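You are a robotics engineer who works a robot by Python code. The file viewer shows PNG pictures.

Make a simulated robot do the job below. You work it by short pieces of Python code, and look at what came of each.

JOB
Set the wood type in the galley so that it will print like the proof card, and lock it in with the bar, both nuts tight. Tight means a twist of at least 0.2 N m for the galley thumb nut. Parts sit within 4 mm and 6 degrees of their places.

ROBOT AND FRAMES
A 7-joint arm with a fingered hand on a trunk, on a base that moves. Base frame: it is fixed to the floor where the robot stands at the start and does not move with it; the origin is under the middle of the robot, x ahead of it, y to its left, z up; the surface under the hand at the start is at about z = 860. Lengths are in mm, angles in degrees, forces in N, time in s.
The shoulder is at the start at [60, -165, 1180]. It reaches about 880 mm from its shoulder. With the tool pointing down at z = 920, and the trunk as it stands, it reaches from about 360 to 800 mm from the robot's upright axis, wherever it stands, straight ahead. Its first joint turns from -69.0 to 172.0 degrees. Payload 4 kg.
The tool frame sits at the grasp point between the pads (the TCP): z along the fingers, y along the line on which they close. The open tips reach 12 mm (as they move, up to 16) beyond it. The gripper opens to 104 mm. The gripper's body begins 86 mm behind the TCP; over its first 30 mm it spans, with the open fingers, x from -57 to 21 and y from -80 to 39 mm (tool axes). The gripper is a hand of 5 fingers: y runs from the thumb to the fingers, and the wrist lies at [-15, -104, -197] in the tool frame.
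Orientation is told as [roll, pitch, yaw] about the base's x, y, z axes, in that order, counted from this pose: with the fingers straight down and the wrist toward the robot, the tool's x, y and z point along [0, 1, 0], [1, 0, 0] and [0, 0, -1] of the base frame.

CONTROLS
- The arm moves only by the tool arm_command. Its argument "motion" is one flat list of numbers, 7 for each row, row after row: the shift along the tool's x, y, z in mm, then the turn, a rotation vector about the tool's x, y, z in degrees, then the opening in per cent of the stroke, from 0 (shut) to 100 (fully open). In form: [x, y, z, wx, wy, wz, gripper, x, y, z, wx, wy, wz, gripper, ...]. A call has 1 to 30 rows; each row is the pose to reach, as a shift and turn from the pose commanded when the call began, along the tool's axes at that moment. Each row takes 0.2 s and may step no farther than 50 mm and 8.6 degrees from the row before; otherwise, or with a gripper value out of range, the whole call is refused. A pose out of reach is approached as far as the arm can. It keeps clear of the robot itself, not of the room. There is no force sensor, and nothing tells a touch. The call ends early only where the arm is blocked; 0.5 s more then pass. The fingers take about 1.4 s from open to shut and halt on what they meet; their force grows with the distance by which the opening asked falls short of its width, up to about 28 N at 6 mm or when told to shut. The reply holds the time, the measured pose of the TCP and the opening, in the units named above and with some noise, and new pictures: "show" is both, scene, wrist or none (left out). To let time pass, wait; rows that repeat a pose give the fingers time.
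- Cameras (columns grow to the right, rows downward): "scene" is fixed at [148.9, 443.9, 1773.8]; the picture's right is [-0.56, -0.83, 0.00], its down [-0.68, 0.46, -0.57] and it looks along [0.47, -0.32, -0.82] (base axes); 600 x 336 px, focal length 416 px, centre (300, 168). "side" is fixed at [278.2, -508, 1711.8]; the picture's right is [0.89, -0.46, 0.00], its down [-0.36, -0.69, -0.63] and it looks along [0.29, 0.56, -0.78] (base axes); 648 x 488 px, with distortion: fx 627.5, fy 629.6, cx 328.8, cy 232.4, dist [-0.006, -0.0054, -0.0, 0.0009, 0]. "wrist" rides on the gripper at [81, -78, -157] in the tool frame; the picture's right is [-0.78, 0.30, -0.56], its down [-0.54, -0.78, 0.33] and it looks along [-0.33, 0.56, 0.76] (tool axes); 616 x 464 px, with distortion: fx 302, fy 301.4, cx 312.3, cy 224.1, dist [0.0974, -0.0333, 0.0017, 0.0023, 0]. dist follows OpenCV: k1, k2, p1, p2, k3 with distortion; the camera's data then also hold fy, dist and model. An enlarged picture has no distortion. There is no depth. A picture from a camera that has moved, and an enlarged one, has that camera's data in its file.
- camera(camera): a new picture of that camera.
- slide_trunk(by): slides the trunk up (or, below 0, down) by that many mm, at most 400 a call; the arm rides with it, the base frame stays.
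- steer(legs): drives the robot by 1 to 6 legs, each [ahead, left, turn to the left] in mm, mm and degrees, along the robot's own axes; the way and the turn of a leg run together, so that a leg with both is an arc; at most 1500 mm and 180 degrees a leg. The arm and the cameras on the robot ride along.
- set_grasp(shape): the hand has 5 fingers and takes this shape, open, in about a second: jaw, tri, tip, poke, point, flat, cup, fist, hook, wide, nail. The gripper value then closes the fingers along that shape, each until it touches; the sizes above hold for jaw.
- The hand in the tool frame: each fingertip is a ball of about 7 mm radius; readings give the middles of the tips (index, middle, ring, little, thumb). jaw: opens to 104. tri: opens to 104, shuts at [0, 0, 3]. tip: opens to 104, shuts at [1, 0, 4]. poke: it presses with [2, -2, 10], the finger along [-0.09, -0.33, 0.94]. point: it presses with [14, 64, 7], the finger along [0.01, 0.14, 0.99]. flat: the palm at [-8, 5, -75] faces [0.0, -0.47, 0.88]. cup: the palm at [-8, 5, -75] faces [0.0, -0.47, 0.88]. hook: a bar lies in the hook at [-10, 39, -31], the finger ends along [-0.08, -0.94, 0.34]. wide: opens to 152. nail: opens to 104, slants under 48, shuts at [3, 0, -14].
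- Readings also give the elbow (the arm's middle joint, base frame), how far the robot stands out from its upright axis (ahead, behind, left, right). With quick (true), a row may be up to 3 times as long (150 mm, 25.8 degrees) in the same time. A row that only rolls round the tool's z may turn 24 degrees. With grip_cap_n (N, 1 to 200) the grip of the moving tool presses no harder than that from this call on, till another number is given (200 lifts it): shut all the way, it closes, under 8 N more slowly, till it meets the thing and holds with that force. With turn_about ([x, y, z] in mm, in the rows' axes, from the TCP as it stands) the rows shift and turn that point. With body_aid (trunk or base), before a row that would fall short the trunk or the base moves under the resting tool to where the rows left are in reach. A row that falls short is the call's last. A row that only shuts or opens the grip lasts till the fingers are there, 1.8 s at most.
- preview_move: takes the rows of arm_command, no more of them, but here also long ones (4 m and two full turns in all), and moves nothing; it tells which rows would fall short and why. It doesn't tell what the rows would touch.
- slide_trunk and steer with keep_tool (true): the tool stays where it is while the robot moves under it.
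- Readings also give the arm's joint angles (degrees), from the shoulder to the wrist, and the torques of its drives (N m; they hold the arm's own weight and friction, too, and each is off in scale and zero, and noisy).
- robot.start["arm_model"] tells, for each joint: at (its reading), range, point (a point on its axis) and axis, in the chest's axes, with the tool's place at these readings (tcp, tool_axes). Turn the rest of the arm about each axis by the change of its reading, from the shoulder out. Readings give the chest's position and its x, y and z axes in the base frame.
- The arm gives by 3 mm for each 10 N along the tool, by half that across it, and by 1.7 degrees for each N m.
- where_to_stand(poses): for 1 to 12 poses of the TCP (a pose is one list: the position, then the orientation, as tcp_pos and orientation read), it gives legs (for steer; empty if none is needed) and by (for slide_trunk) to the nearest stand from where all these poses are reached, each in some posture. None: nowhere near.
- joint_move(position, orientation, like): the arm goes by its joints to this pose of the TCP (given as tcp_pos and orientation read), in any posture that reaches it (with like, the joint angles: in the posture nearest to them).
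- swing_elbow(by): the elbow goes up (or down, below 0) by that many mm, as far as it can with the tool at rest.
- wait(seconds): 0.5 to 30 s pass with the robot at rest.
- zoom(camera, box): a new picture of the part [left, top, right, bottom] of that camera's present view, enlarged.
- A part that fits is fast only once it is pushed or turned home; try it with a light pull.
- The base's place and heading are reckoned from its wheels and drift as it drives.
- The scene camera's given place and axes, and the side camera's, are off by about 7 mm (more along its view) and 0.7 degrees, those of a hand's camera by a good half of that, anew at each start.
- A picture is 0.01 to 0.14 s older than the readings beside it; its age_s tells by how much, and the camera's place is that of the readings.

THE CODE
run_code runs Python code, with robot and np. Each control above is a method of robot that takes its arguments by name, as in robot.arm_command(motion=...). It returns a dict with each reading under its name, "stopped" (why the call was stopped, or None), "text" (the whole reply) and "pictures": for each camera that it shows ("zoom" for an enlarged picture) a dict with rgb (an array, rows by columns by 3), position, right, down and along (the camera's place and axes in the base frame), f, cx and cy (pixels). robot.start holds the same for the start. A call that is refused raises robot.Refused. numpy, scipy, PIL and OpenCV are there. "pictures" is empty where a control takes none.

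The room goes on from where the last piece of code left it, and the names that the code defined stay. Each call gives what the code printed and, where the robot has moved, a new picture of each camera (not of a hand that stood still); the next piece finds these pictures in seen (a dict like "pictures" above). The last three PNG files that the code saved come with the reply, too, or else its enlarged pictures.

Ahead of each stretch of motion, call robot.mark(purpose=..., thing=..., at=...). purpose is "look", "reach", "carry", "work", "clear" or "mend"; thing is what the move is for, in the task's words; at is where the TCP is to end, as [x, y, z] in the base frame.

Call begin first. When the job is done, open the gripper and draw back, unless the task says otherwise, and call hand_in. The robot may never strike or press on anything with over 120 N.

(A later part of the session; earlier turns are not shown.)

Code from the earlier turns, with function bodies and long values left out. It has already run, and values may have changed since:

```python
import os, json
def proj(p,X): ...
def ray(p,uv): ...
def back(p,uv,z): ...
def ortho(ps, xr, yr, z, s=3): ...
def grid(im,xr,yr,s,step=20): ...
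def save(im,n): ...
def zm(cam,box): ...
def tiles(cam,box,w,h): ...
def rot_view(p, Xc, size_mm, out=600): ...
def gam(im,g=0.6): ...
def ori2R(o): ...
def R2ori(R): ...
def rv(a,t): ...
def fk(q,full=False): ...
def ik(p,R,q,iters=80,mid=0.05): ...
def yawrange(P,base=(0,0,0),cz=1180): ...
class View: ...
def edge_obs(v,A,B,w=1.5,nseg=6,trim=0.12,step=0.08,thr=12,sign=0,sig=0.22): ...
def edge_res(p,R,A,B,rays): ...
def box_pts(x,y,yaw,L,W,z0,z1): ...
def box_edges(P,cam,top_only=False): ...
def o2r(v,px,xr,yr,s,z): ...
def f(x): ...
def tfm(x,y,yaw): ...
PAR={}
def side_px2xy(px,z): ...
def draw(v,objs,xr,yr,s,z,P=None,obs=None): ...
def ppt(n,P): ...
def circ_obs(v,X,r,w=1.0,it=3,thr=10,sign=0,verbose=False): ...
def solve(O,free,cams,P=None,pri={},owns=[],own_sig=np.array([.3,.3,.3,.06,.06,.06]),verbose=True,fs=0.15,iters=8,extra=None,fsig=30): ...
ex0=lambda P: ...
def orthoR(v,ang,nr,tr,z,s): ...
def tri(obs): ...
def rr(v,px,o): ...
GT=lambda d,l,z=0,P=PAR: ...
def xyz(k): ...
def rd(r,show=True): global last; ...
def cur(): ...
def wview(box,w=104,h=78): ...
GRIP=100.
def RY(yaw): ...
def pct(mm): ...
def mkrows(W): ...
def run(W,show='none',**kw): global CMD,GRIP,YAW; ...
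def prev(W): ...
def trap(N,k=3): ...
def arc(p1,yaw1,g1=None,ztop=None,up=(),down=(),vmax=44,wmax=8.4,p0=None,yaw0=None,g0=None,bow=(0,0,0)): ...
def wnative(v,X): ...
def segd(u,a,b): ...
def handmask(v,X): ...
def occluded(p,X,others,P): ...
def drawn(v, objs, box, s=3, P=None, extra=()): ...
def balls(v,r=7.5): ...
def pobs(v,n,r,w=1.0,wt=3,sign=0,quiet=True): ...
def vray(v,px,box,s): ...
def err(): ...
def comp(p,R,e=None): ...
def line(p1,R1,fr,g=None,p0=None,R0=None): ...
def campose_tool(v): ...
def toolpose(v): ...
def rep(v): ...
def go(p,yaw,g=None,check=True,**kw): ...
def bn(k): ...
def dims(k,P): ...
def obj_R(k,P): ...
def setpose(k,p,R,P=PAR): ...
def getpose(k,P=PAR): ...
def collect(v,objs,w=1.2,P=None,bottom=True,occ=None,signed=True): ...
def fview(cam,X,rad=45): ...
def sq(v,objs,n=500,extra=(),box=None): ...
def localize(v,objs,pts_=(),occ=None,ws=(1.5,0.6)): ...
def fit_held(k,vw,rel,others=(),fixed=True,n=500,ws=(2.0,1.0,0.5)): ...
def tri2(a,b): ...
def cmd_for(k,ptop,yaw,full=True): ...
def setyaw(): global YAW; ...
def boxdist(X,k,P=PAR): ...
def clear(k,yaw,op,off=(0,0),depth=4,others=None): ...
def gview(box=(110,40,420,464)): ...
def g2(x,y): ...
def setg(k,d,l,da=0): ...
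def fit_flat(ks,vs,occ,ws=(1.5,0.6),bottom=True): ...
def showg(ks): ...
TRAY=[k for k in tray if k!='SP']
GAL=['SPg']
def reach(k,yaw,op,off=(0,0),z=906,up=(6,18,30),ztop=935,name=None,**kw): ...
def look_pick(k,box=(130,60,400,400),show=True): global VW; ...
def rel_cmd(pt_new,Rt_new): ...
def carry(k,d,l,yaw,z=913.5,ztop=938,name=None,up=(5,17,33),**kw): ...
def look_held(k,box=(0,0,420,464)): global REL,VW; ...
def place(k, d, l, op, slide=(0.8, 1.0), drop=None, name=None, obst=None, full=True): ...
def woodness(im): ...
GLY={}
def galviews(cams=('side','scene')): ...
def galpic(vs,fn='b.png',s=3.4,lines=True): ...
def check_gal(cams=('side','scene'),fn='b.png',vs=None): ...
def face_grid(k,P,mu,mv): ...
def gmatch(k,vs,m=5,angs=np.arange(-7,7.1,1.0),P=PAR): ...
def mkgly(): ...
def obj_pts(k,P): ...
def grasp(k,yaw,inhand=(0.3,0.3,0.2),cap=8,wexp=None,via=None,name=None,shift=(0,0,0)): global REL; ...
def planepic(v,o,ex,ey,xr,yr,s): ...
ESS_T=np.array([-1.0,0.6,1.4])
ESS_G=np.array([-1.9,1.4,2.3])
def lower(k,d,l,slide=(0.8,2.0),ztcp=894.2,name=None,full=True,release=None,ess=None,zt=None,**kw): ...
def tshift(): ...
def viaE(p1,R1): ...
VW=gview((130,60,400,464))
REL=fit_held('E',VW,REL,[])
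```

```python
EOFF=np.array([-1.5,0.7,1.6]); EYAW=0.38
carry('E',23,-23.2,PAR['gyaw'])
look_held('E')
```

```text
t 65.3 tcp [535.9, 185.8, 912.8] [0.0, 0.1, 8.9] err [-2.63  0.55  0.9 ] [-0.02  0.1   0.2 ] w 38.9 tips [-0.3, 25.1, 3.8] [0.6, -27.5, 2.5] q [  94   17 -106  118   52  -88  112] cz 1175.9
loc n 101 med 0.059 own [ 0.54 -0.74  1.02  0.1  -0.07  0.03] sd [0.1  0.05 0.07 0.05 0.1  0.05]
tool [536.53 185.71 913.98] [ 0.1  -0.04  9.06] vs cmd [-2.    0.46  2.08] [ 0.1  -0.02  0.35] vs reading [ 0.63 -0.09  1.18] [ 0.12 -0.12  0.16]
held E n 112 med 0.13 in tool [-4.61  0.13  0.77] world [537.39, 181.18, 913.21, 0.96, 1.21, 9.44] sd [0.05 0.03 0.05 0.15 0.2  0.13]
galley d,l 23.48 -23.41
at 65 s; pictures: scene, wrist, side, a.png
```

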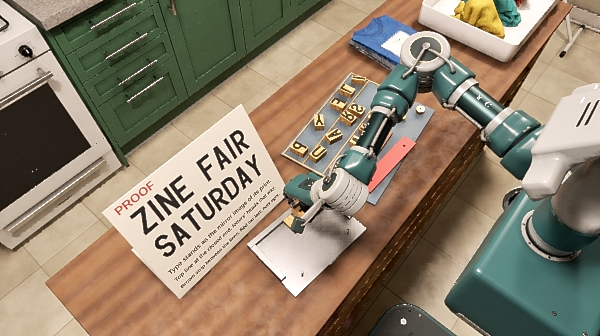

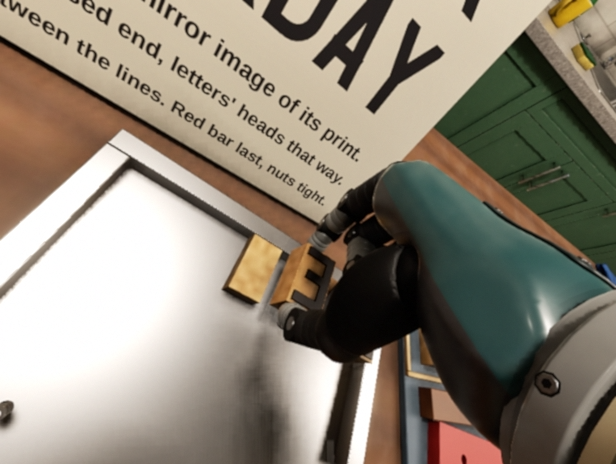

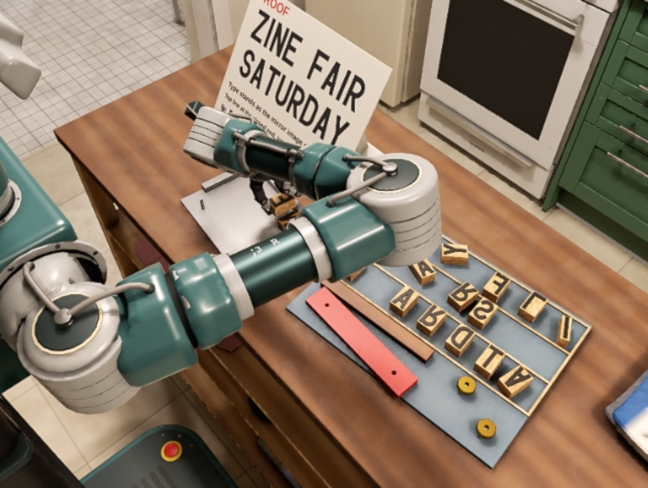

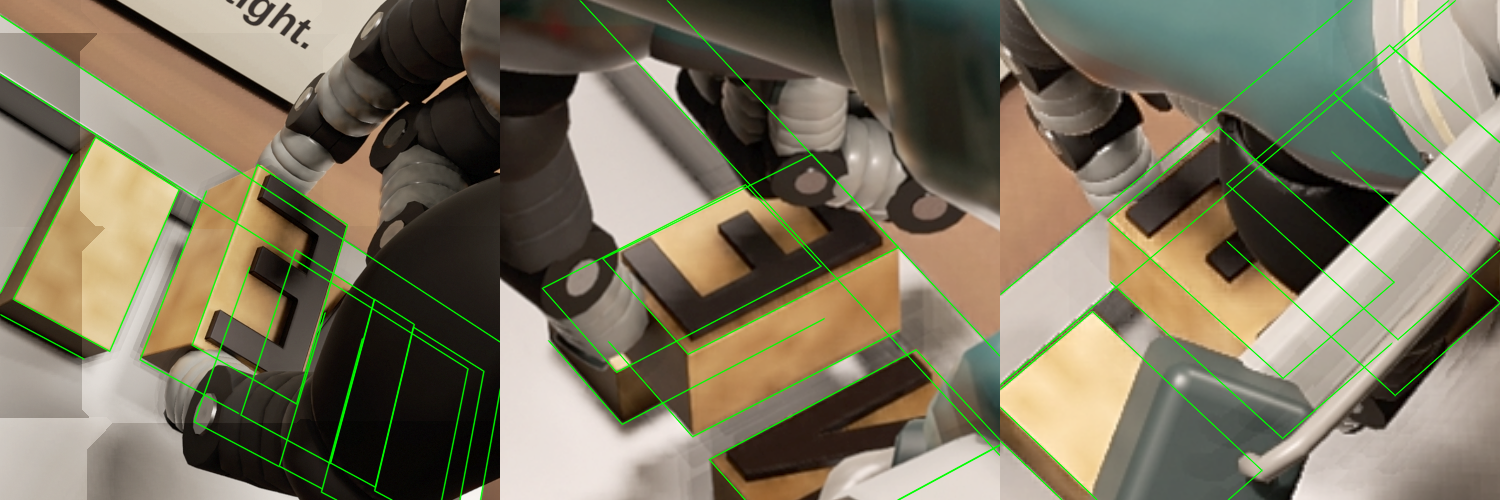

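```python
def check_tray(ks=None,cams=('side',),m=7,angs=np.arange(-16,16.1,1.0),fn=None):
    vs=[View(c,tiles(c,*{'side':([330,200,590,410],108,81),'scene':([282,70,410,182],100,56)}[c])) for c in cams]
    for k in (ks or [k for k in TRAY if k in GLY]):
        Pt=dict(PAR); q,d=gmatch(k,vs,m=m,angs=angs,P=Pt)
        if d is not None and q.min()<0.06 and (np.abs(d[:2]).max()>0.3 or abs(d[2])>0.7):
            print('moved',k,q,d); PAR.update({k+e:Pt[k+e] for e in('.x','.y','.a')})
        elif d is None or q.min()>=0.06: print('unsure',k,q,d)
    if fn: save(draw(vs[0],TRAY,(470,850),(-330,110),2.4,888),fn)
    return vs
check_tray(['R1','S','F','Y','L','T','A1'])
lower('E',22.0,-25.8,slide=(0.9,2.4),release=47)
EOFF=ESS_T.copy(); EYAW=0.3
reach('F',PAR['F.a']+90,34)
look_pick('F',box=(60,60,400,464)); check_gal()
```

```text
moved R1 [0.] [ 0.65  3.78 -6.26]
moved L [0.] [ 0.48  0.01 -0.04]
drop 4.86
t 68.2 tcp [538.6, 184.0, 894.6] [-1.1, -1.0, 8.6] err [-1.71  1.52  2.71] [-0.18  0.2   0.23] w 46.0 tips [-0.7, 30.1, 3.6] [-0.1, -31.4, 3.5] q [  93   16 -109  117   48  -87  114] cz 1177.7
t 72.8 tcp [775.2, -116.4, 906.3] [-0.1, 0.0, 113.8] err [-3.09  0.78  1.7 ] [ 0.04 -0.09  0.17] w 35.7 tips [-0.3, 24.0, 3.9] [0.9, -25.8, 2.8] q [  86   42  -96   44  130  -88 -101] cz 1175.1
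loc n 344 med 0.068 own [ 0.43  0.46  0.45  0.06  0.12 -0.03] sd [0.03 0.04 0.09 0.02 0.03 0.01]
tool [ 776.15 -116.13  906.59] [  0.14  -0.1  114.01] vs cmd [-2.13  1.05  1.99] [0.04 0.17 0.38] vs reading [0.95 0.27 0.29] [-0.    0.26  0.21]
F in tool [-0.9  -0.9  18.09] dyaw 0.0760404325867512
SPg depth 0.74..42.71 lat -7.63..16.25 yaw 0.06 (40, np.float64(0.04))
Zg depth 2.13..44.10 lat -104.74..-78.80 yaw 0.36 (array([0.01, 0.01]), array([ 0.03, -0.04,  0.05]))
I1g depth 1.32..43.30 lat -78.76..-64.87 yaw 0.29 (array([0.04, 0.01]), array([0.1 , 0.02, 0.16]))
Ng depth 1.38..43.36 lat -64.96..-39.03 yaw 0.13 (array([0.02, 0.04]), array([ 0.19, -0.11, -0.01]))
Eg depth 0.77..42.75 lat -37.97..-12.03 yaw 0.45 (array([0.02, 0.02]), array([0.24, 0.8 , 0.45]))
at 73 s; pictures: scene, wrist, side, a.png, b.png
```

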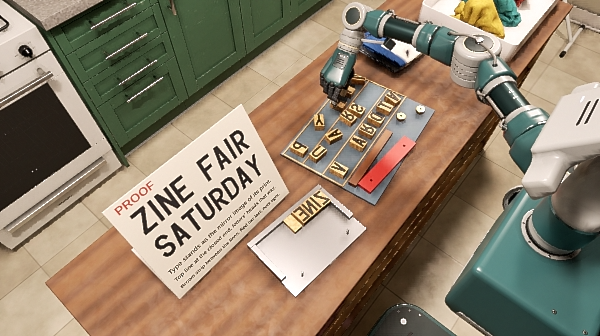

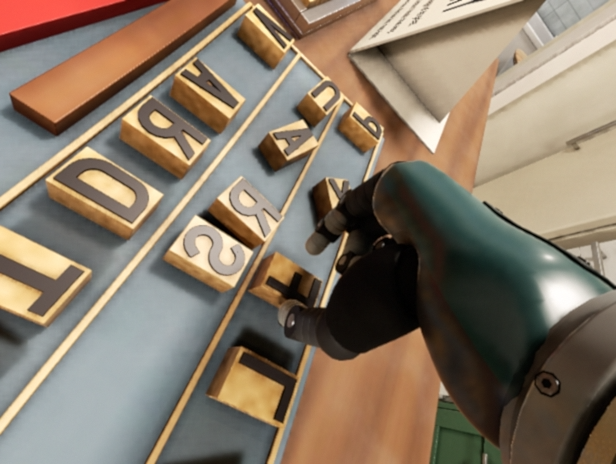

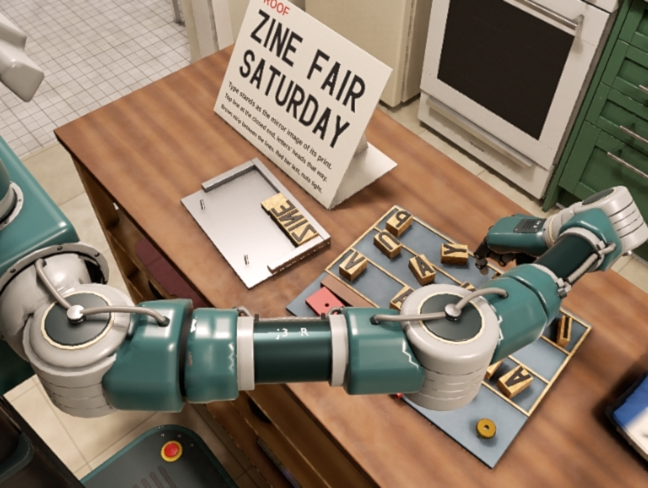

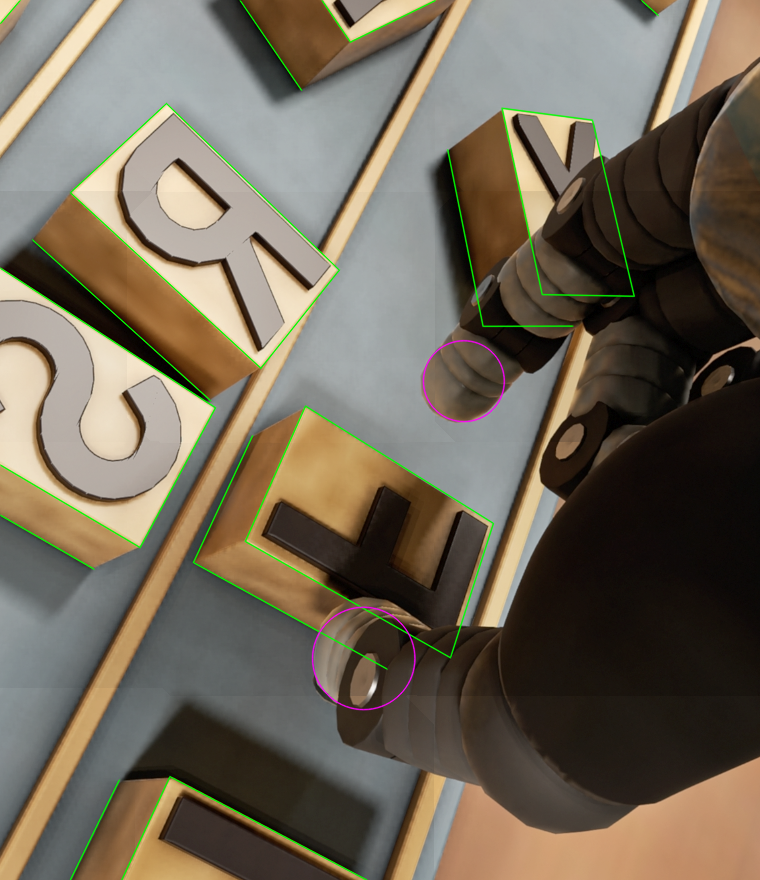

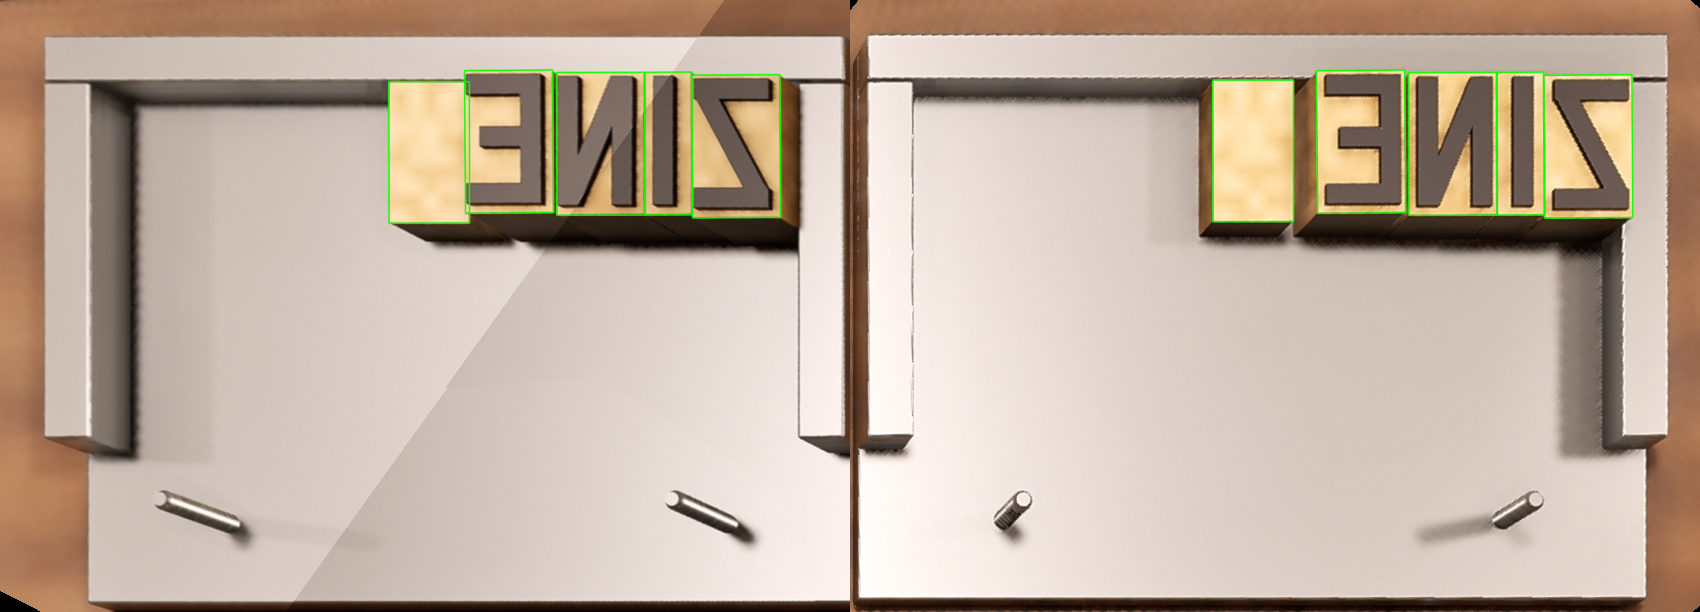

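```python
grasp('F',PAR['F.a']+90,inhand=(0.4,0.0,0.8),wexp=26,shift=tshift()*0.5)
EOFF=np.array([-1.8,1.2,1.6]); EYAW=0.3
carry('F',23,32,PAR['gyaw']+90)
look_held('F')
```

```text
t 75.1 tcp [777.7, -115.9, 889.4] [-0.1, 0.1, 113.8] err [-1.75  1.43  1.91] [-0.02  0.04  0.25] w 25.6 tips [-0.5, 18.6, 3.3] [0.7, -18.0, 1.6] q [  85   40  -98   41  133  -86 -103] cz 1173.6
t 79.1 tcp [527.9, 238.2, 914.6] [0.1, -0.1, 99.0] err [-3.4   3.36  2.7 ] [0.08 0.11 0.22] w 23.1 tips [1.5, 18.0, 3.8] [0.2, -17.8, 3.5] q [ 100   22 -113  102  104  -33  -13] cz 1176.1
loc n 152 med 0.109 own [ 0.34  0.07 -0.48  0.04 -0.21 -0.12] sd [0.05 0.04 0.07 0.05 0.05 0.03]
tool [528.85 237.01 913.88] [-0.05 -0.2  98.98] vs cmd [-2.46  2.17  1.98] [ 0.21 -0.02  0.19] vs reading [ 0.95 -1.19 -0.72] [ 0.13 -0.13 -0.02]
held F n 110 med 0.07 in tool [0.67 0.85 0.83] world [528.05, 237.75, 913.05, 0.13, 0.2, 9.41] sd [0.03 0.04 0.06 0.22 0.14 0.11]
galley d,l 23.77 33.92
at 79 s; pictures: scene, wrist, side, a.png
```

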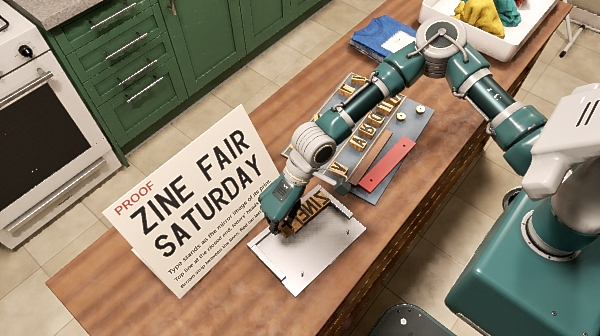

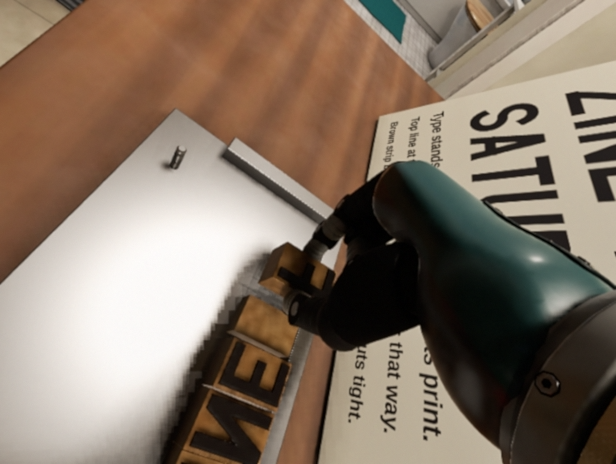

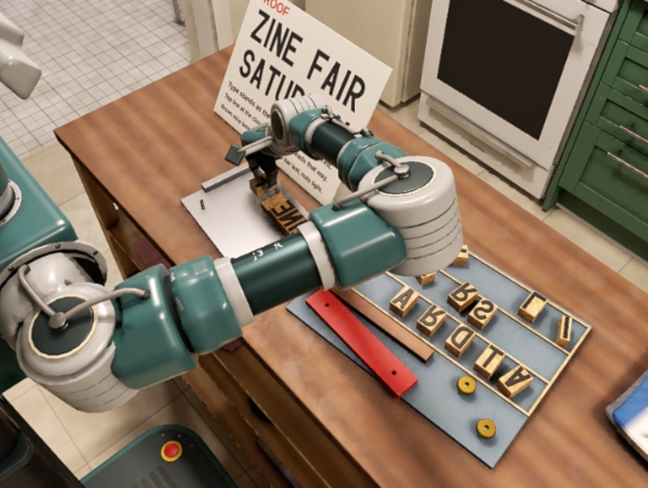

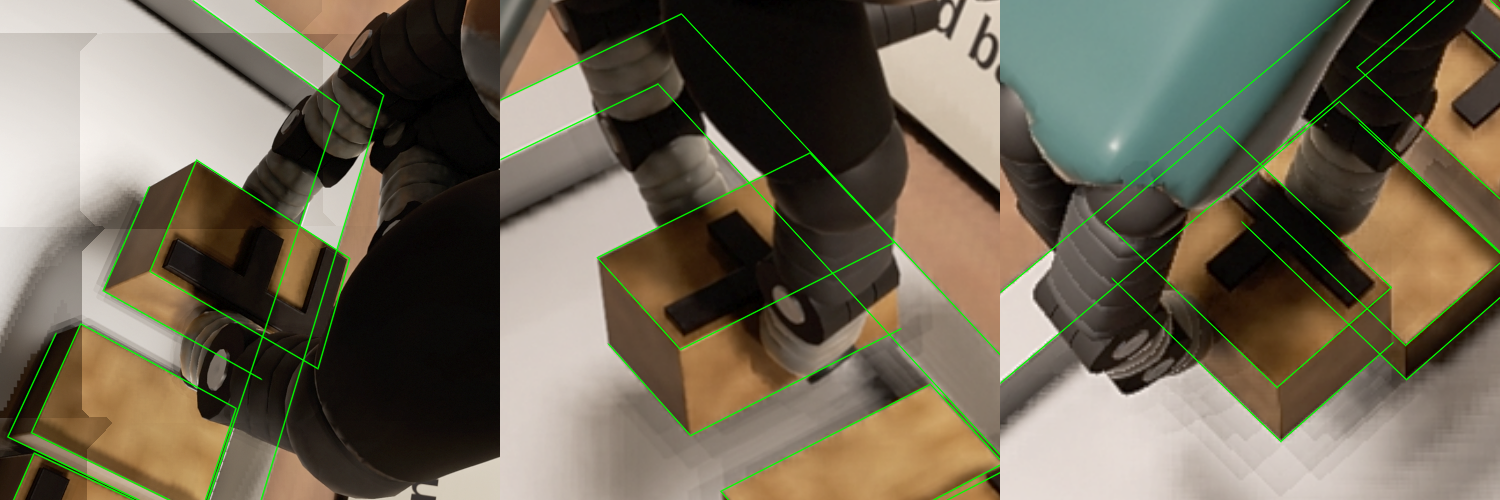

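```python
def lower(k,d,l,slide=(0.8,2.0),ztcp=894.2,name=None,full=True,release=None,ess=None,zt=None,gain=0.7,**kw):
    h=dims(k,PAR)[2]; zt=max(ztcp-REL[0][2],PAR['zf']+h) if zt is None else zt; print('drop',round(zt-h-PAR['zf'],2))
    p1,R1=cmd_for(k,GT(d,l,zt),PAR['gyaw'],full); o=GT(slide[0],slide[1])-GT(0,0)
    e=toolpose(VW)[0]-VW.cmd[0]; ess=ESS_G if ess is None else ess; p1=p1+gain*(e-ess)
    fr=(0.8,0.25,0) if np.linalg.norm(o)<5 else (0.9,0.55,0.18,0)
    W=line(p1+o,R1,[(.85,.2),(1,.52),(1,.82)])+[(p1+o*f+[0,0,0.6*(i==0)],R1,GRIP) for i,f in enumerate(fr)]
    if release: W+=[(p1,R1,GRIP),(p1,R1,pct(release))]
    robot.mark(purpose='carry',thing=name or 'type letter '+k[0],at=[float(a) for a in p1+ess])
    run(W,**kw); setyaw()
    if release: setg(k,d,l); GAL.append(k+'g')
lower('F',22.0,24.4,slide=(0.9,7.5),release=32,gain=0.5)
setg('SP',21.7,-0.7)
EOFF=ESS_T.copy(); EYAW=0.3
reach('A1',PAR['A1.a'],47)
look_pick('A1'); check_gal()
```

```text
drop 4.79
t 82.5 tcp [531.8, 227.3, 895.3] [-0.2, 0.2, 98.5] err [-2.47  1.2   3.24] [-0.08 -0.01  0.05] w 33.2 tips [-0.3, 22.8, 4.2] [-0.5, -23.6, 2.6] q [  98   23 -114  102  101  -32  -13] cz 1176.1
t 86.4 tcp [632.2, -74.0, 904.6] [0.2, -0.1, 22.1] err [-1.57  0.03  0.  ] [ 0.22 -0.02  0.37] w 46.9 tips [-0.1, 30.6, 4.3] [-0.4, -30.7, 3.3] q [ 107   69 -123  125   49  -51   66] cz 1176.0
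loc n 196 med 0.07 own [ 0.24  0.39 -0.95  0.13  0.04 -0.11] sd [0.05 0.04 0.09 0.04 0.04 0.02]
tool [631.96 -74.49 904.89] [ 0.35 -0.04 22.15] vs cmd [-1.81 -0.45  0.29] [0.34 0.1  0.42] vs reading [-0.24 -0.49  0.29] [0.12 0.12 0.05]
A1 in tool [ 0.57  1.13 16.39] dyaw 0.12051197670396618
SPg depth 0.77..42.74 lat -12.79..11.10 yaw 0.09 (31, np.float64(0.08))
Zg depth 2.13..44.11 lat -104.73..-78.80 yaw 0.33 (array([0.01, 0.01]), array([-0.01,  0.  , -0.02]))
I1g depth 1.34..43.31 lat -78.77..-64.89 yaw 0.22 (array([0.03, 0.01]), array([-0.01, -0.01, -0.07]))
Ng depth 1.42..43.40 lat -64.98..-39.05 yaw 0.11 (array([0.01, 0.04]), array([-0.04, -0.02, -0.02]))
Eg depth 0.81..42.79 lat -38.86..-12.93 yaw 0.07 (array([0.02, 0.02]), array([-0.05, -0.89, -0.39]))
Fg depth 0.74..42.71 lat 11.28..37.22 yaw 0.03 (array([0.01, 0.01]), array([ 0.28, -0.15,  0.03]))
at 86 s; pictures: scene, wrist, side, a.png, b.png
```

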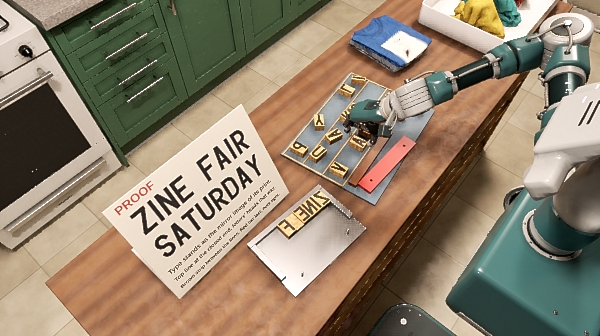

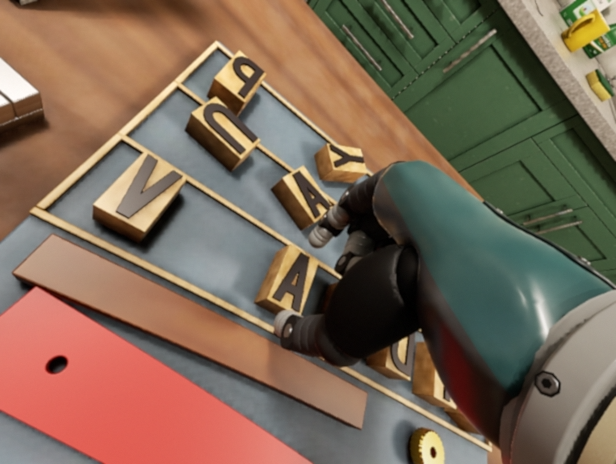

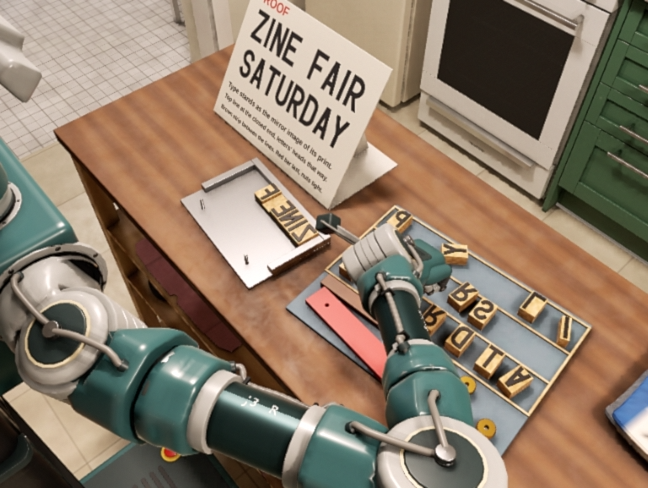

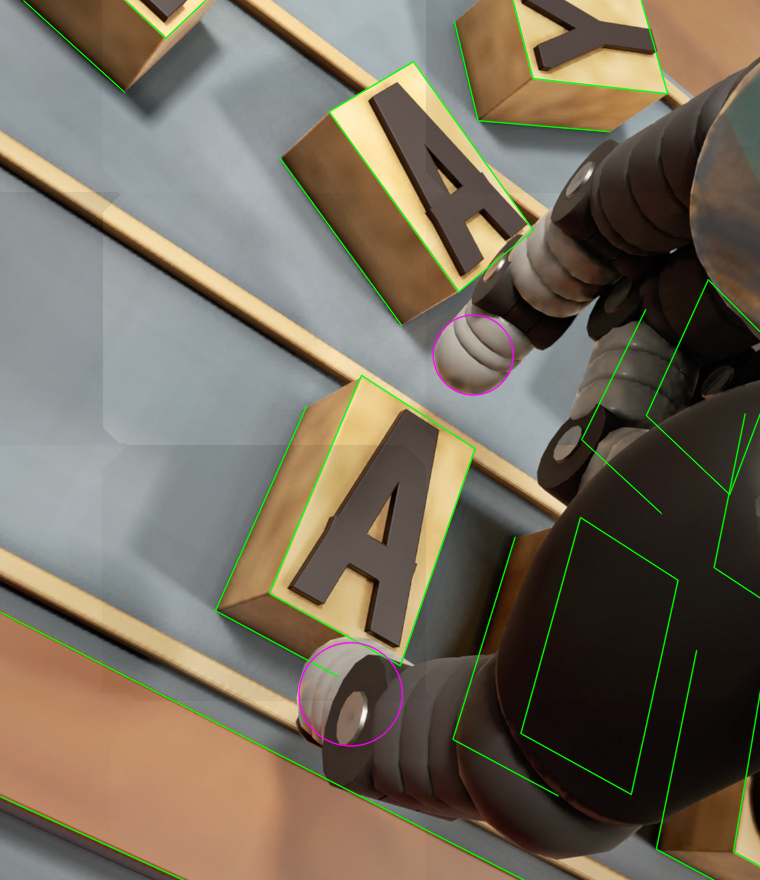

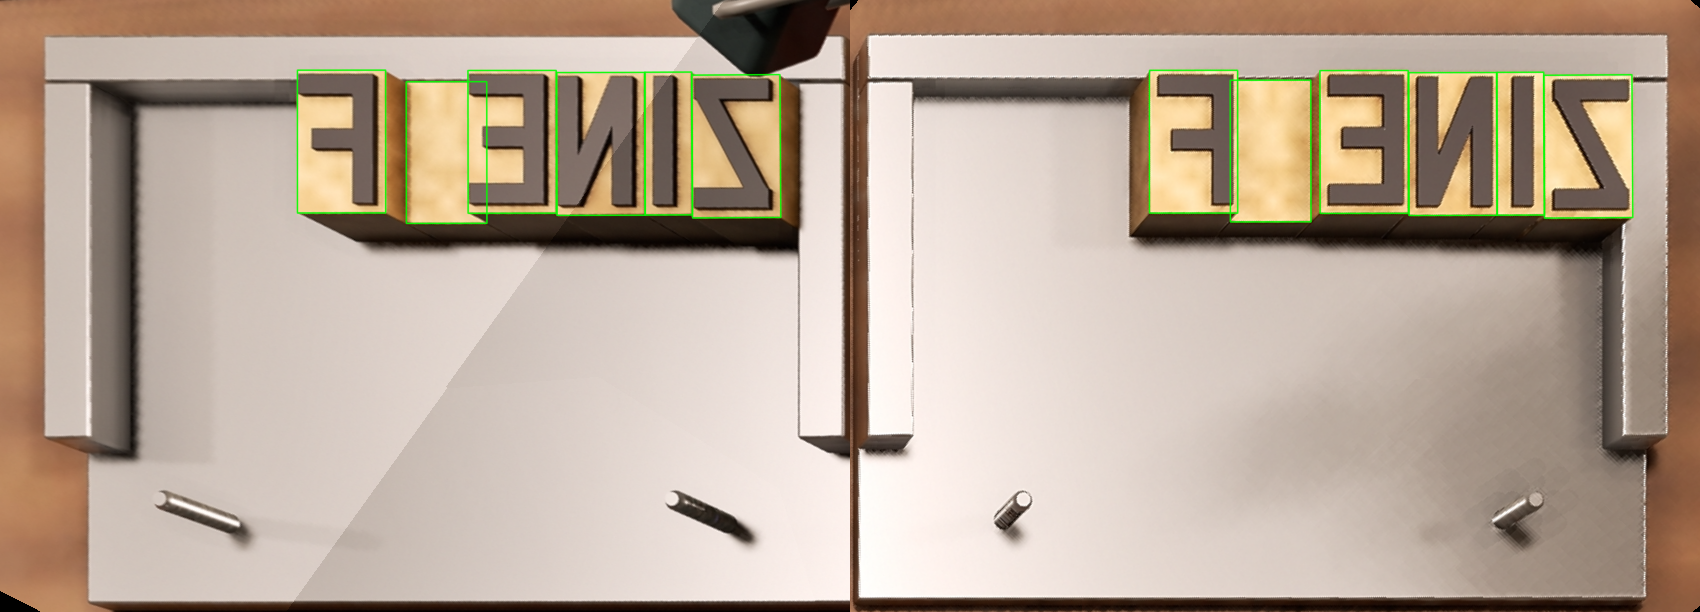

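```python
def sane(k,d,l,tol=3.0):
    dd,ll=g2(PAR[k+'h.x'],PAR[k+'h.y'])
    if abs(dd-d)>tol or abs(ll-l)>tol or abs(PAR[k+'h.rx'])>4 or abs(PAR[k+'h.ry'])>4 or abs((PAR[k+'h.a']-PAR['gyaw']+90)%180-90)>4 or not -1.5<REL[0][2]<2.6: raise RuntimeError('check the held part')
grasp('A1',PAR['A1.a'],inhand=(0.4,0.0,0.9),wexp=41,shift=tshift())
EOFF=np.array([-1.8,0.7,1.7]); EYAW=0.35
carry('A1',23,53.5,PAR['gyaw'])
look_held('A1'); sane('A1',23,53.5); os.replace('a.png','c.png')
lower('A1',22.0,50.2,slide=(0.9,3.0),release=47)
EOFF=ESS_T.copy(); EYAW=0.1
reach('I2',PAR['I2.a'],48)
look_pick('I2',box=(30,60,400,464)); check_gal()
```

```text
t 88.8 tcp [631.9, -72.8, 888.8] [-0.3, 0.1, 21.7] err [-2.34  1.18  0.35] [0.03 0.08 0.09] w 36.8 tips [-0.1, 24.3, 3.2] [0.2, -26.8, 3.4] q [ 104   67 -124  124   46  -51   69] cz 1176.0
t 92.4 tcp [522.0, 257.7, 912.1] [0.2, 0.3, 8.9] err [-5.58  1.59  0.3 ] [0.15 0.33 0.17] w 36.5 tips [-0.1, 24.3, 3.2] [0.2, -26.8, 3.4] q [  97    4 -108  106   57  -85  115] cz 1175.7
loc n 85 med 0.067 own [ 1.43 -1.14 -0.3   0.2   0.    0.02] sd [0.1  0.04 0.16 0.07 0.13 0.03]
tool [522.77 257.45 912.13] [0.41 0.04 8.98] vs cmd [-4.81  1.34  0.33] [0.4  0.11 0.25] vs reading [ 0.77 -0.25  0.03] [ 0.25 -0.22  0.08]
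held A1 n 120 med 0.12 in tool [-0.35 -0.11 -0.31] world [522.71, 257.08, 912.44, 0.33, 1.16, 9.1] sd [0.05 0.03 0.05 0.15 0.22 0.1 ]
galley d,l 25.99 53.85
drop 5.94
t 95.0 tcp [527.3, 254.5, 893.3] [-0.3, -1.2, 8.9] err [-2.76  1.41  0.81] [ 0.03 -0.03  0.17] w 46.9 tips [-0.7, 30.5, 3.9] [0.5, -31.7, 2.6] q [  95    3 -110  106   54  -85  116] cz 1175.7
t 100.1 tcp [821.4, -228.5, 903.9] [0.0, -0.2, 44.8] err [-0.95  0.61 -0.7 ] [ 0.14 -0.14  0.12] w 47.6 tips [-0.7, 30.5, 3.9] [0.5, -31.7, 2.6] q [  93   63 -108   65  122  -45  -41] cz 1172.8
loc n 132 med 0.079 own [ 0.25 -1.57 -2.05 -0.02  0.   -0.05] sd [0.06 0.05 0.1  0.09 0.09 0.03]
tool [ 822.27 -229.88  904.16] [-0.04 -0.24 44.83] vs cmd [-0.07 -0.76 -0.44] [ 0.14 -0.2   0.15] vs reading [ 0.87 -1.38  0.26] [ 0.   -0.06  0.03]
I2 in tool [ 1.63  0.24 15.65] dyaw 0.050962171914925136
SPg depth 0.76..42.74 lat -12.79..11.09 yaw 0.11 (31, np.float64(0.07))
Zg depth 2.13..44.11 lat -104.73..-78.80 yaw 0.35 (array([0.01, 0.01]), array([-0.  , -0.  ,  0.02]))
I1g depth 1.33..43.31 lat -78.77..-64.89 yaw 0.29 (array([0.04, 0.01]), array([ 0.  , -0.  ,  0.06]))
Ng depth 1.40..43.38 lat -64.98..-39.04 yaw 0.15 (array([0.01, 0.04]), array([0.02, 0.01, 0.04]))
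Eg depth 0.82..42.80 lat -38.86..-12.92 yaw 0.13 (array([0.02, 0.02]), array([-0.01,  0.  ,  0.06]))
Fg depth 0.74..42.72 lat 11.28..37.22 yaw 0.20 (array([0.01, 0.01]), array([-0.  ,  0.  ,  0.17]))
A1g depth 1.90..43.88 lat 38.41..64.35 yaw 1.27 (array([0.01, 0.02]), array([-0.89,  1.18,  1.27]))
at 100 s; pictures: scene, wrist, side, c.png, a.png, b.png
```

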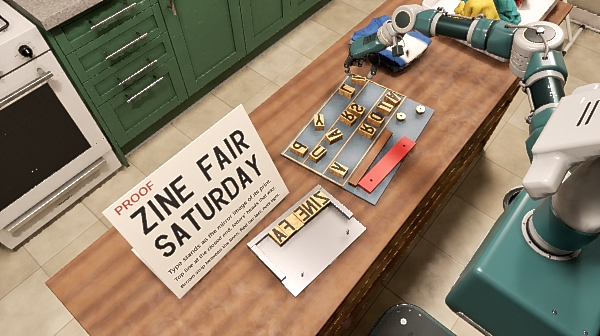

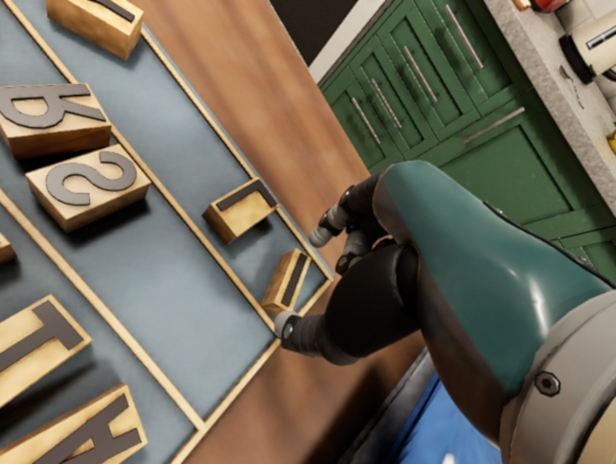

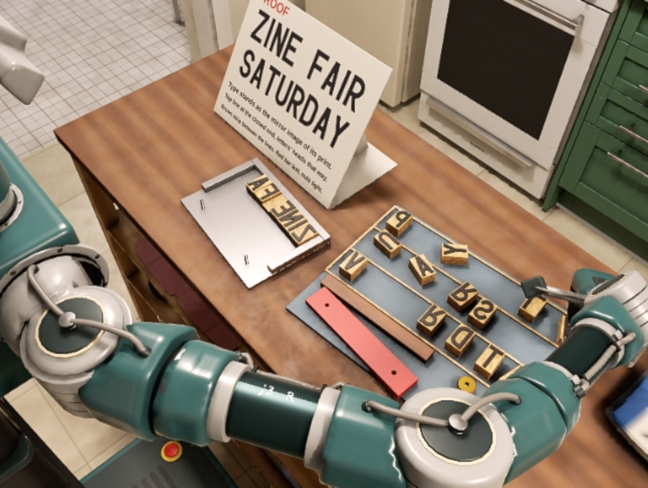

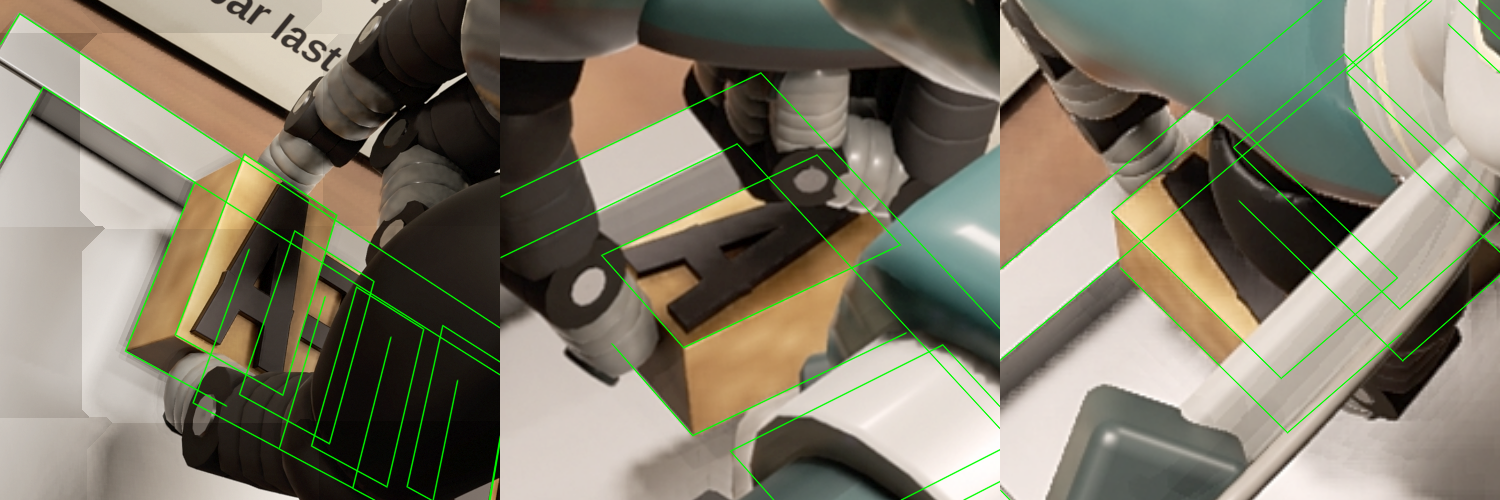

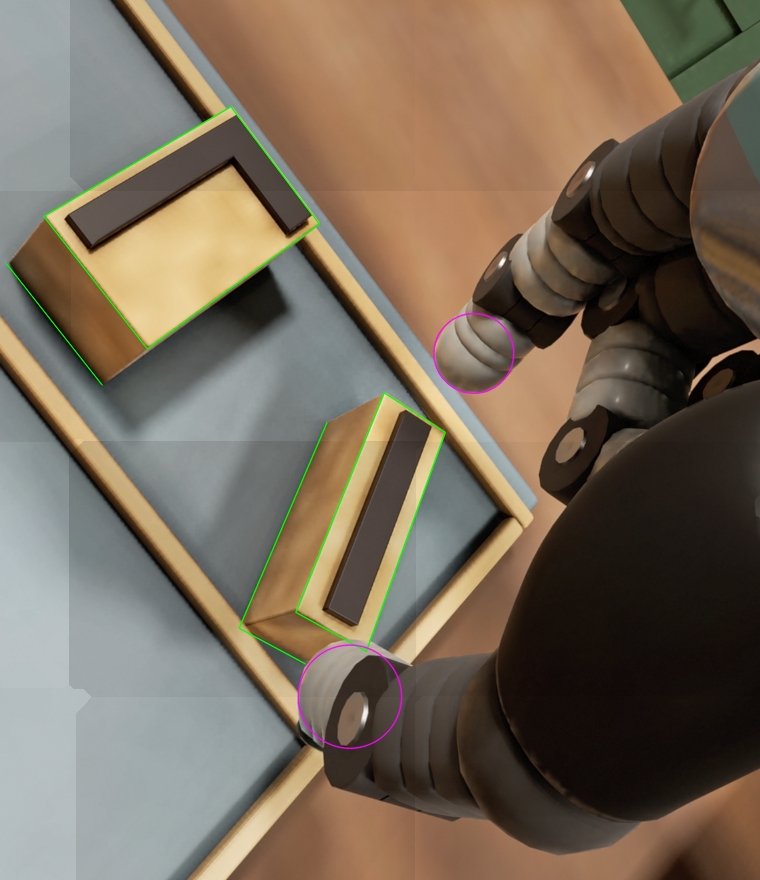

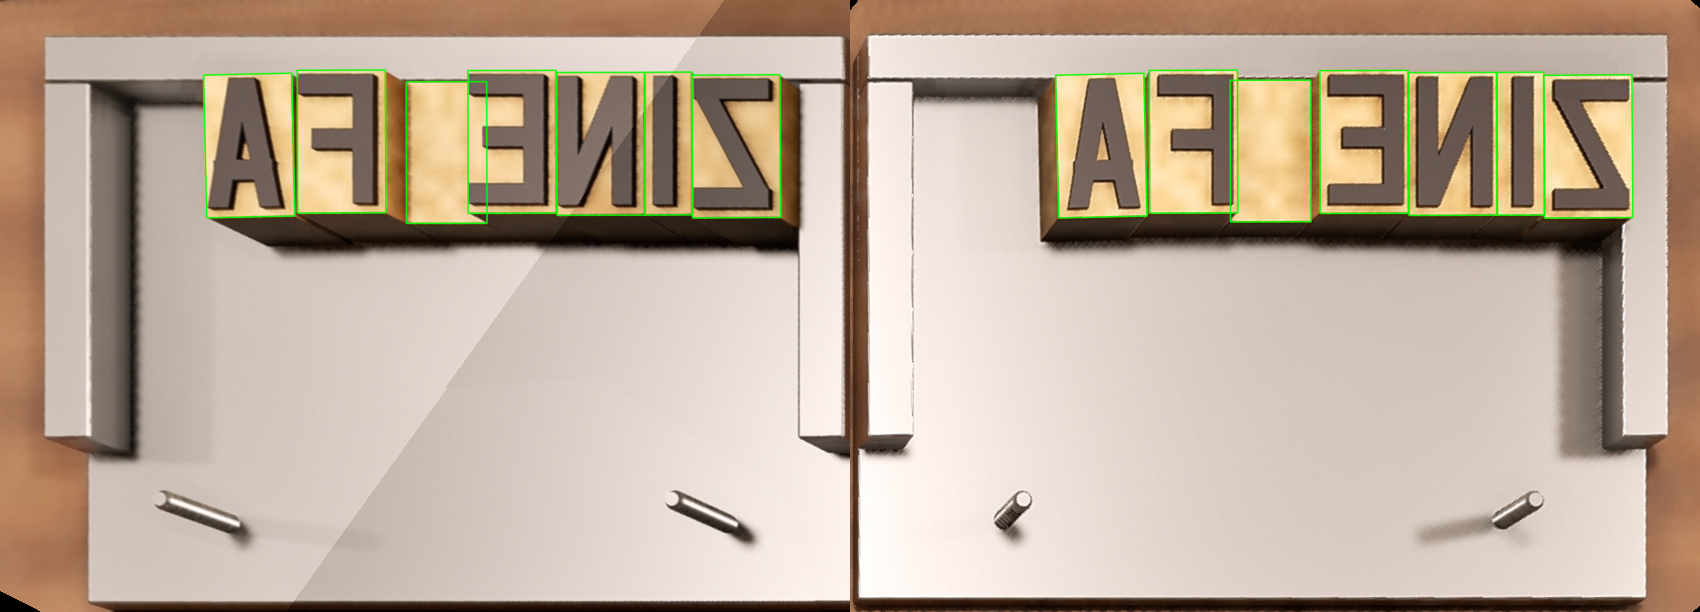

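```python
def tshift():
    s=0.6*(toolpose(VW)[0]-VW.cmd[0]-ESS_T); s[2]=-0.2; return s
def lower(k,d,l,slide=(0.8,2.0),ztcp=894.2,name=None,full=True,release=None,ess=None,zt=None,gain=0.7,**kw):
    h=dims(k,PAR)[2]; zt=max(ztcp-REL[0][2],PAR['zf']+h) if zt is None else zt; print('drop',round(zt-h-PAR['zf'],2))
    p1,R1=cmd_for(k,GT(d,l,zt),PAR['gyaw'],full); o=GT(slide[0],slide[1])-GT(0,0)
    e=toolpose(VW)[0]-VW.cmd[0]; ess=ESS_G if ess is None else ess; p1=p1+gain*(e-ess)*[1,1,0]+[0,0,-0.4]
    fr=(0.8,0.25,0) if np.linalg.norm(o)<5 else (0.9,0.55,0.18,0)
    W=line(p1+o,R1,[(.85,.2),(1,.52),(1,.82)])+[(p1+o*f+[0,0,0.6*(i==0)],R1,GRIP) for i,f in enumerate(fr)]
    if release: W+=[(p1,R1,GRIP),(p1,R1,pct(release))]
    robot.mark(purpose='carry',thing=name or 'type letter '+k[0],at=[float(a) for a in p1+ess])
    run(W,**kw); setyaw()
    if release: setg(k,d,l); GAL.append(k+'g')
grasp('I2',PAR['I2.a'],inhand=(0.4,0.0,0.9),wexp=41,shift=tshift())
EOFF=np.array([-2.5,1.0,0.5]); EYAW=0.25
carry('I2',23.5,74.5,PAR['gyaw'])
look_held('I2')
```

```text
t 102.1 tcp [821.2, -227.4, 891.2] [0.0, 0.4, 44.8] err [-1.06  1.45  1.55] [-0.14  0.09  0.17] w 38.4 tips [1.2, 26.2, 4.2] [-0.5, -27.2, 3.2] q [  91   62 -108   65  122  -44  -41] cz 1172.8
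t 107.5 tcp [521.5, 277.3, 916.2] [0.3, 0.0, 9.0] err [-2.97  0.83  3.2 ] [0.3  0.05 0.17] w 37.0 tips [-0.2, 25.3, 4.2] [-0.5, -27.2, 3.2] q [  99    0 -108  103   59  -83  115] cz 1172.3
loc n 85 med 0.066 own [ 1.05 -0.27 -0.98  0.19 -0.03 -0.04] sd [0.11 0.04 0.18 0.07 0.13 0.03]
tool [522.33 278.16 915.69] [ 0.47 -0.24  9.07] vs cmd [-2.14  1.69  2.69] [ 0.5  -0.17  0.24] vs reading [ 0.83  0.86 -0.51] [ 0.21 -0.21  0.07]
held I2 n 87 med 0.09 in tool [ 0.6  -0.15  2.57] world [522.09, 278.76, 913.12, 0.11, -0.06, 9.18] sd [0.07 0.03 0.06 0.16 0.27 0.14]
galley d,l 23.18 75.35
at 108 s; pictures: scene, wrist, side, a.png
```

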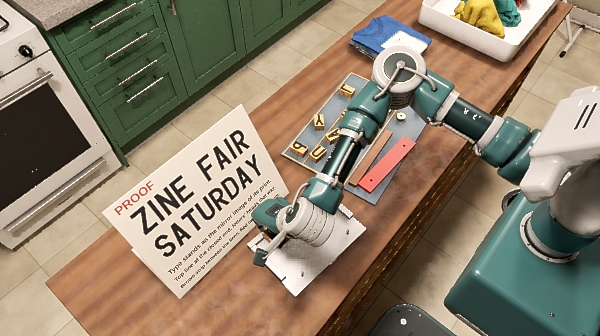

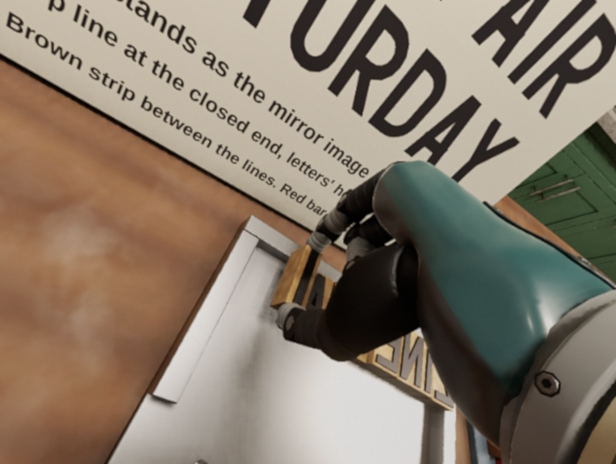

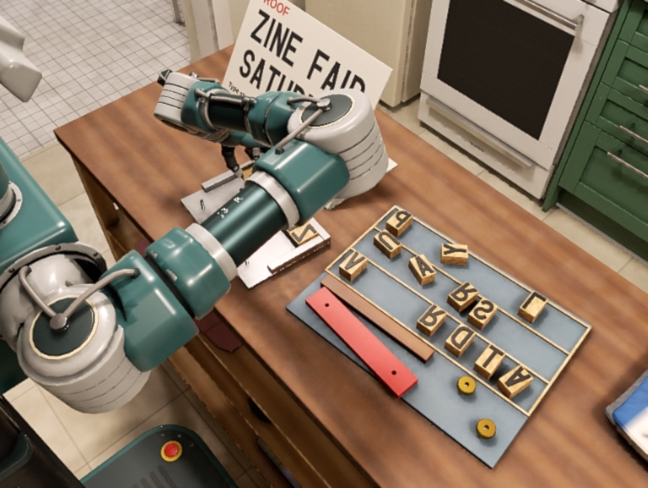

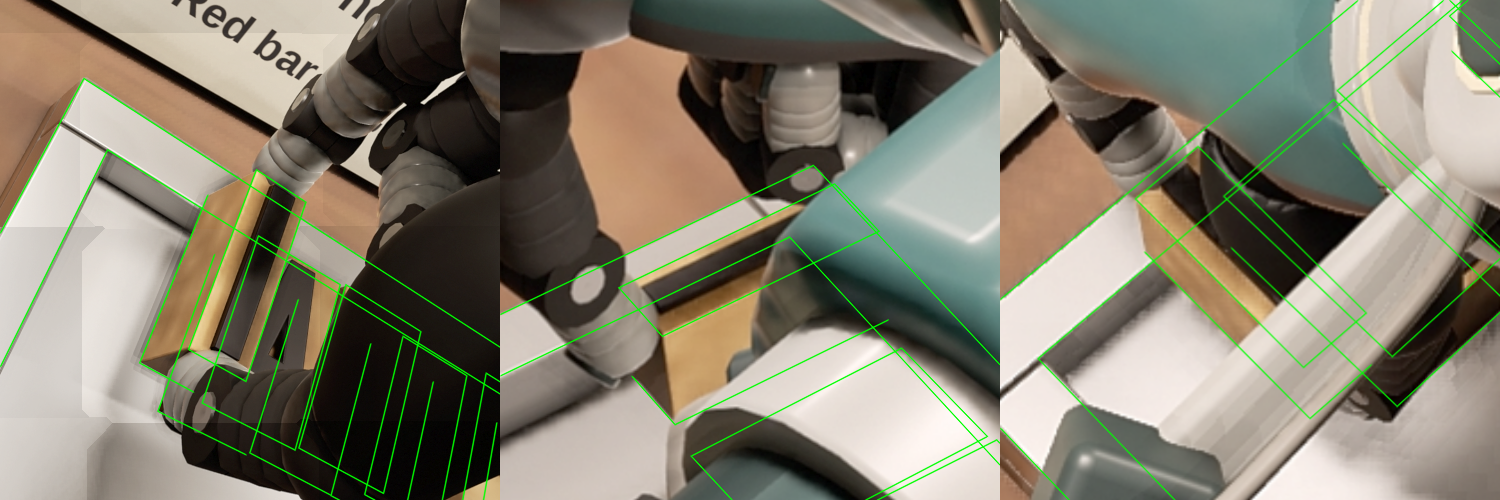

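```python
def tshift():
    s=0.6*(toolpose(VW)[0]-VW.cmd[0]-ESS_T); return s
ESS_T=np.array([-1.1,0.6,1.1])
lower('I2',22.0,70.1,slide=(0.9,4.0),release=47,ztcp=894.6)
EOFF=ESS_T.copy(); EYAW=0.25
print(clear('R2',202.1,48,others=TRAY))
reach('R2',PAR['R2.a'],48,wmax=8.5)
look_pick('R2',box=(30,60,400,464)); check_gal()
```

```text
drop 3.46
t 110.0 tcp [523.2, 272.9, 894.6] [0.0, 0.2, 9.1] err [-3.09  1.22  3.09] [0.09 0.16 0.36] w 46.7 tips [-0.4, 30.2, 4.7] [-0.6, -31.6, 4.0] q [  97    0 -111  102   57  -82  116] cz 1175.1
[('ST', np.float64(2.5)), ('R1', np.float64(7.0))]
t 116.8 tcp [652.2, -121.6, 911.4] [-0.2, 0.1, -158.1] err [-1.04  0.72  0.5 ] [ 0.22 -0.02  0.08] w 46.3 tips [-0.3, 30.7, 5.1] [-0.6, -31.6, 4.0] q [  94   43 -107   77  112 -110 -153] cz 1169.9
t 117.4 tcp [653.3, -120.7, 905.6] [-0.2, 0.0, -158.1] err [0.06 1.62 0.7 ] [0.19 0.07 0.08] w 46.3 tips [-0.3, 30.7, 5.1] [-0.6, -31.6, 4.0] q [  94   43 -107   77  112 -110 -154] cz 1169.8
loc n 236 med 0.091 own [-0.47  0.55 -0.    0.13  0.06  0.01] sd [0.03 0.03 0.05 0.04 0.04 0.02]
tool [ 653.05 -120.34  906.38] [  -0.16   -0.12 -158.09] vs cmd [-0.18  1.98  1.48] [0.1  0.17 0.08] vs reading [-0.25  0.36  0.78] [-0.08  0.09  0.01]
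R2 in tool [ 0.99  1.33 17.88] dyaw -0.16501480172860283
SPg depth 0.76..42.74 lat -12.78..11.11 yaw 0.09 (31, np.float64(0.07))
Zg depth 2.14..44.11 lat -104.74..-78.80 yaw 0.31 (array([0.01, 0.01]), array([-0.  , -0.  , -0.04]))
I1g depth 1.33..43.31 lat -78.78..-64.89 yaw 0.24 (array([0.03, 0.01]), array([ 0.  , -0.  , -0.04]))
Ng depth 1.41..43.38 lat -64.98..-39.04 yaw 0.11 (array([0.01, 0.04]), array([-0.01, -0.  , -0.04]))
Eg depth 0.82..42.80 lat -38.86..-12.92 yaw 0.10 (array([0.02, 0.02]), array([ 0.  ,  0.  , -0.03]))
Fg depth 0.74..42.72 lat 11.29..37.22 yaw 0.19 (array([0.01, 0.01]), array([ 0.  ,  0.  , -0.01]))
A1g depth 1.92..43.90 lat 37.47..63.40 yaw 0.57 (array([0.01, 0.02]), array([-0.04, -0.94, -0.7 ]))
I2g depth 1.87..43.85 lat 63.87..77.76 yaw 1.03 (array([0.01, 0.01]), array([-0.86,  0.71,  1.03]))
at 117 s; pictures: scene, wrist, side, a.png, b.png
```

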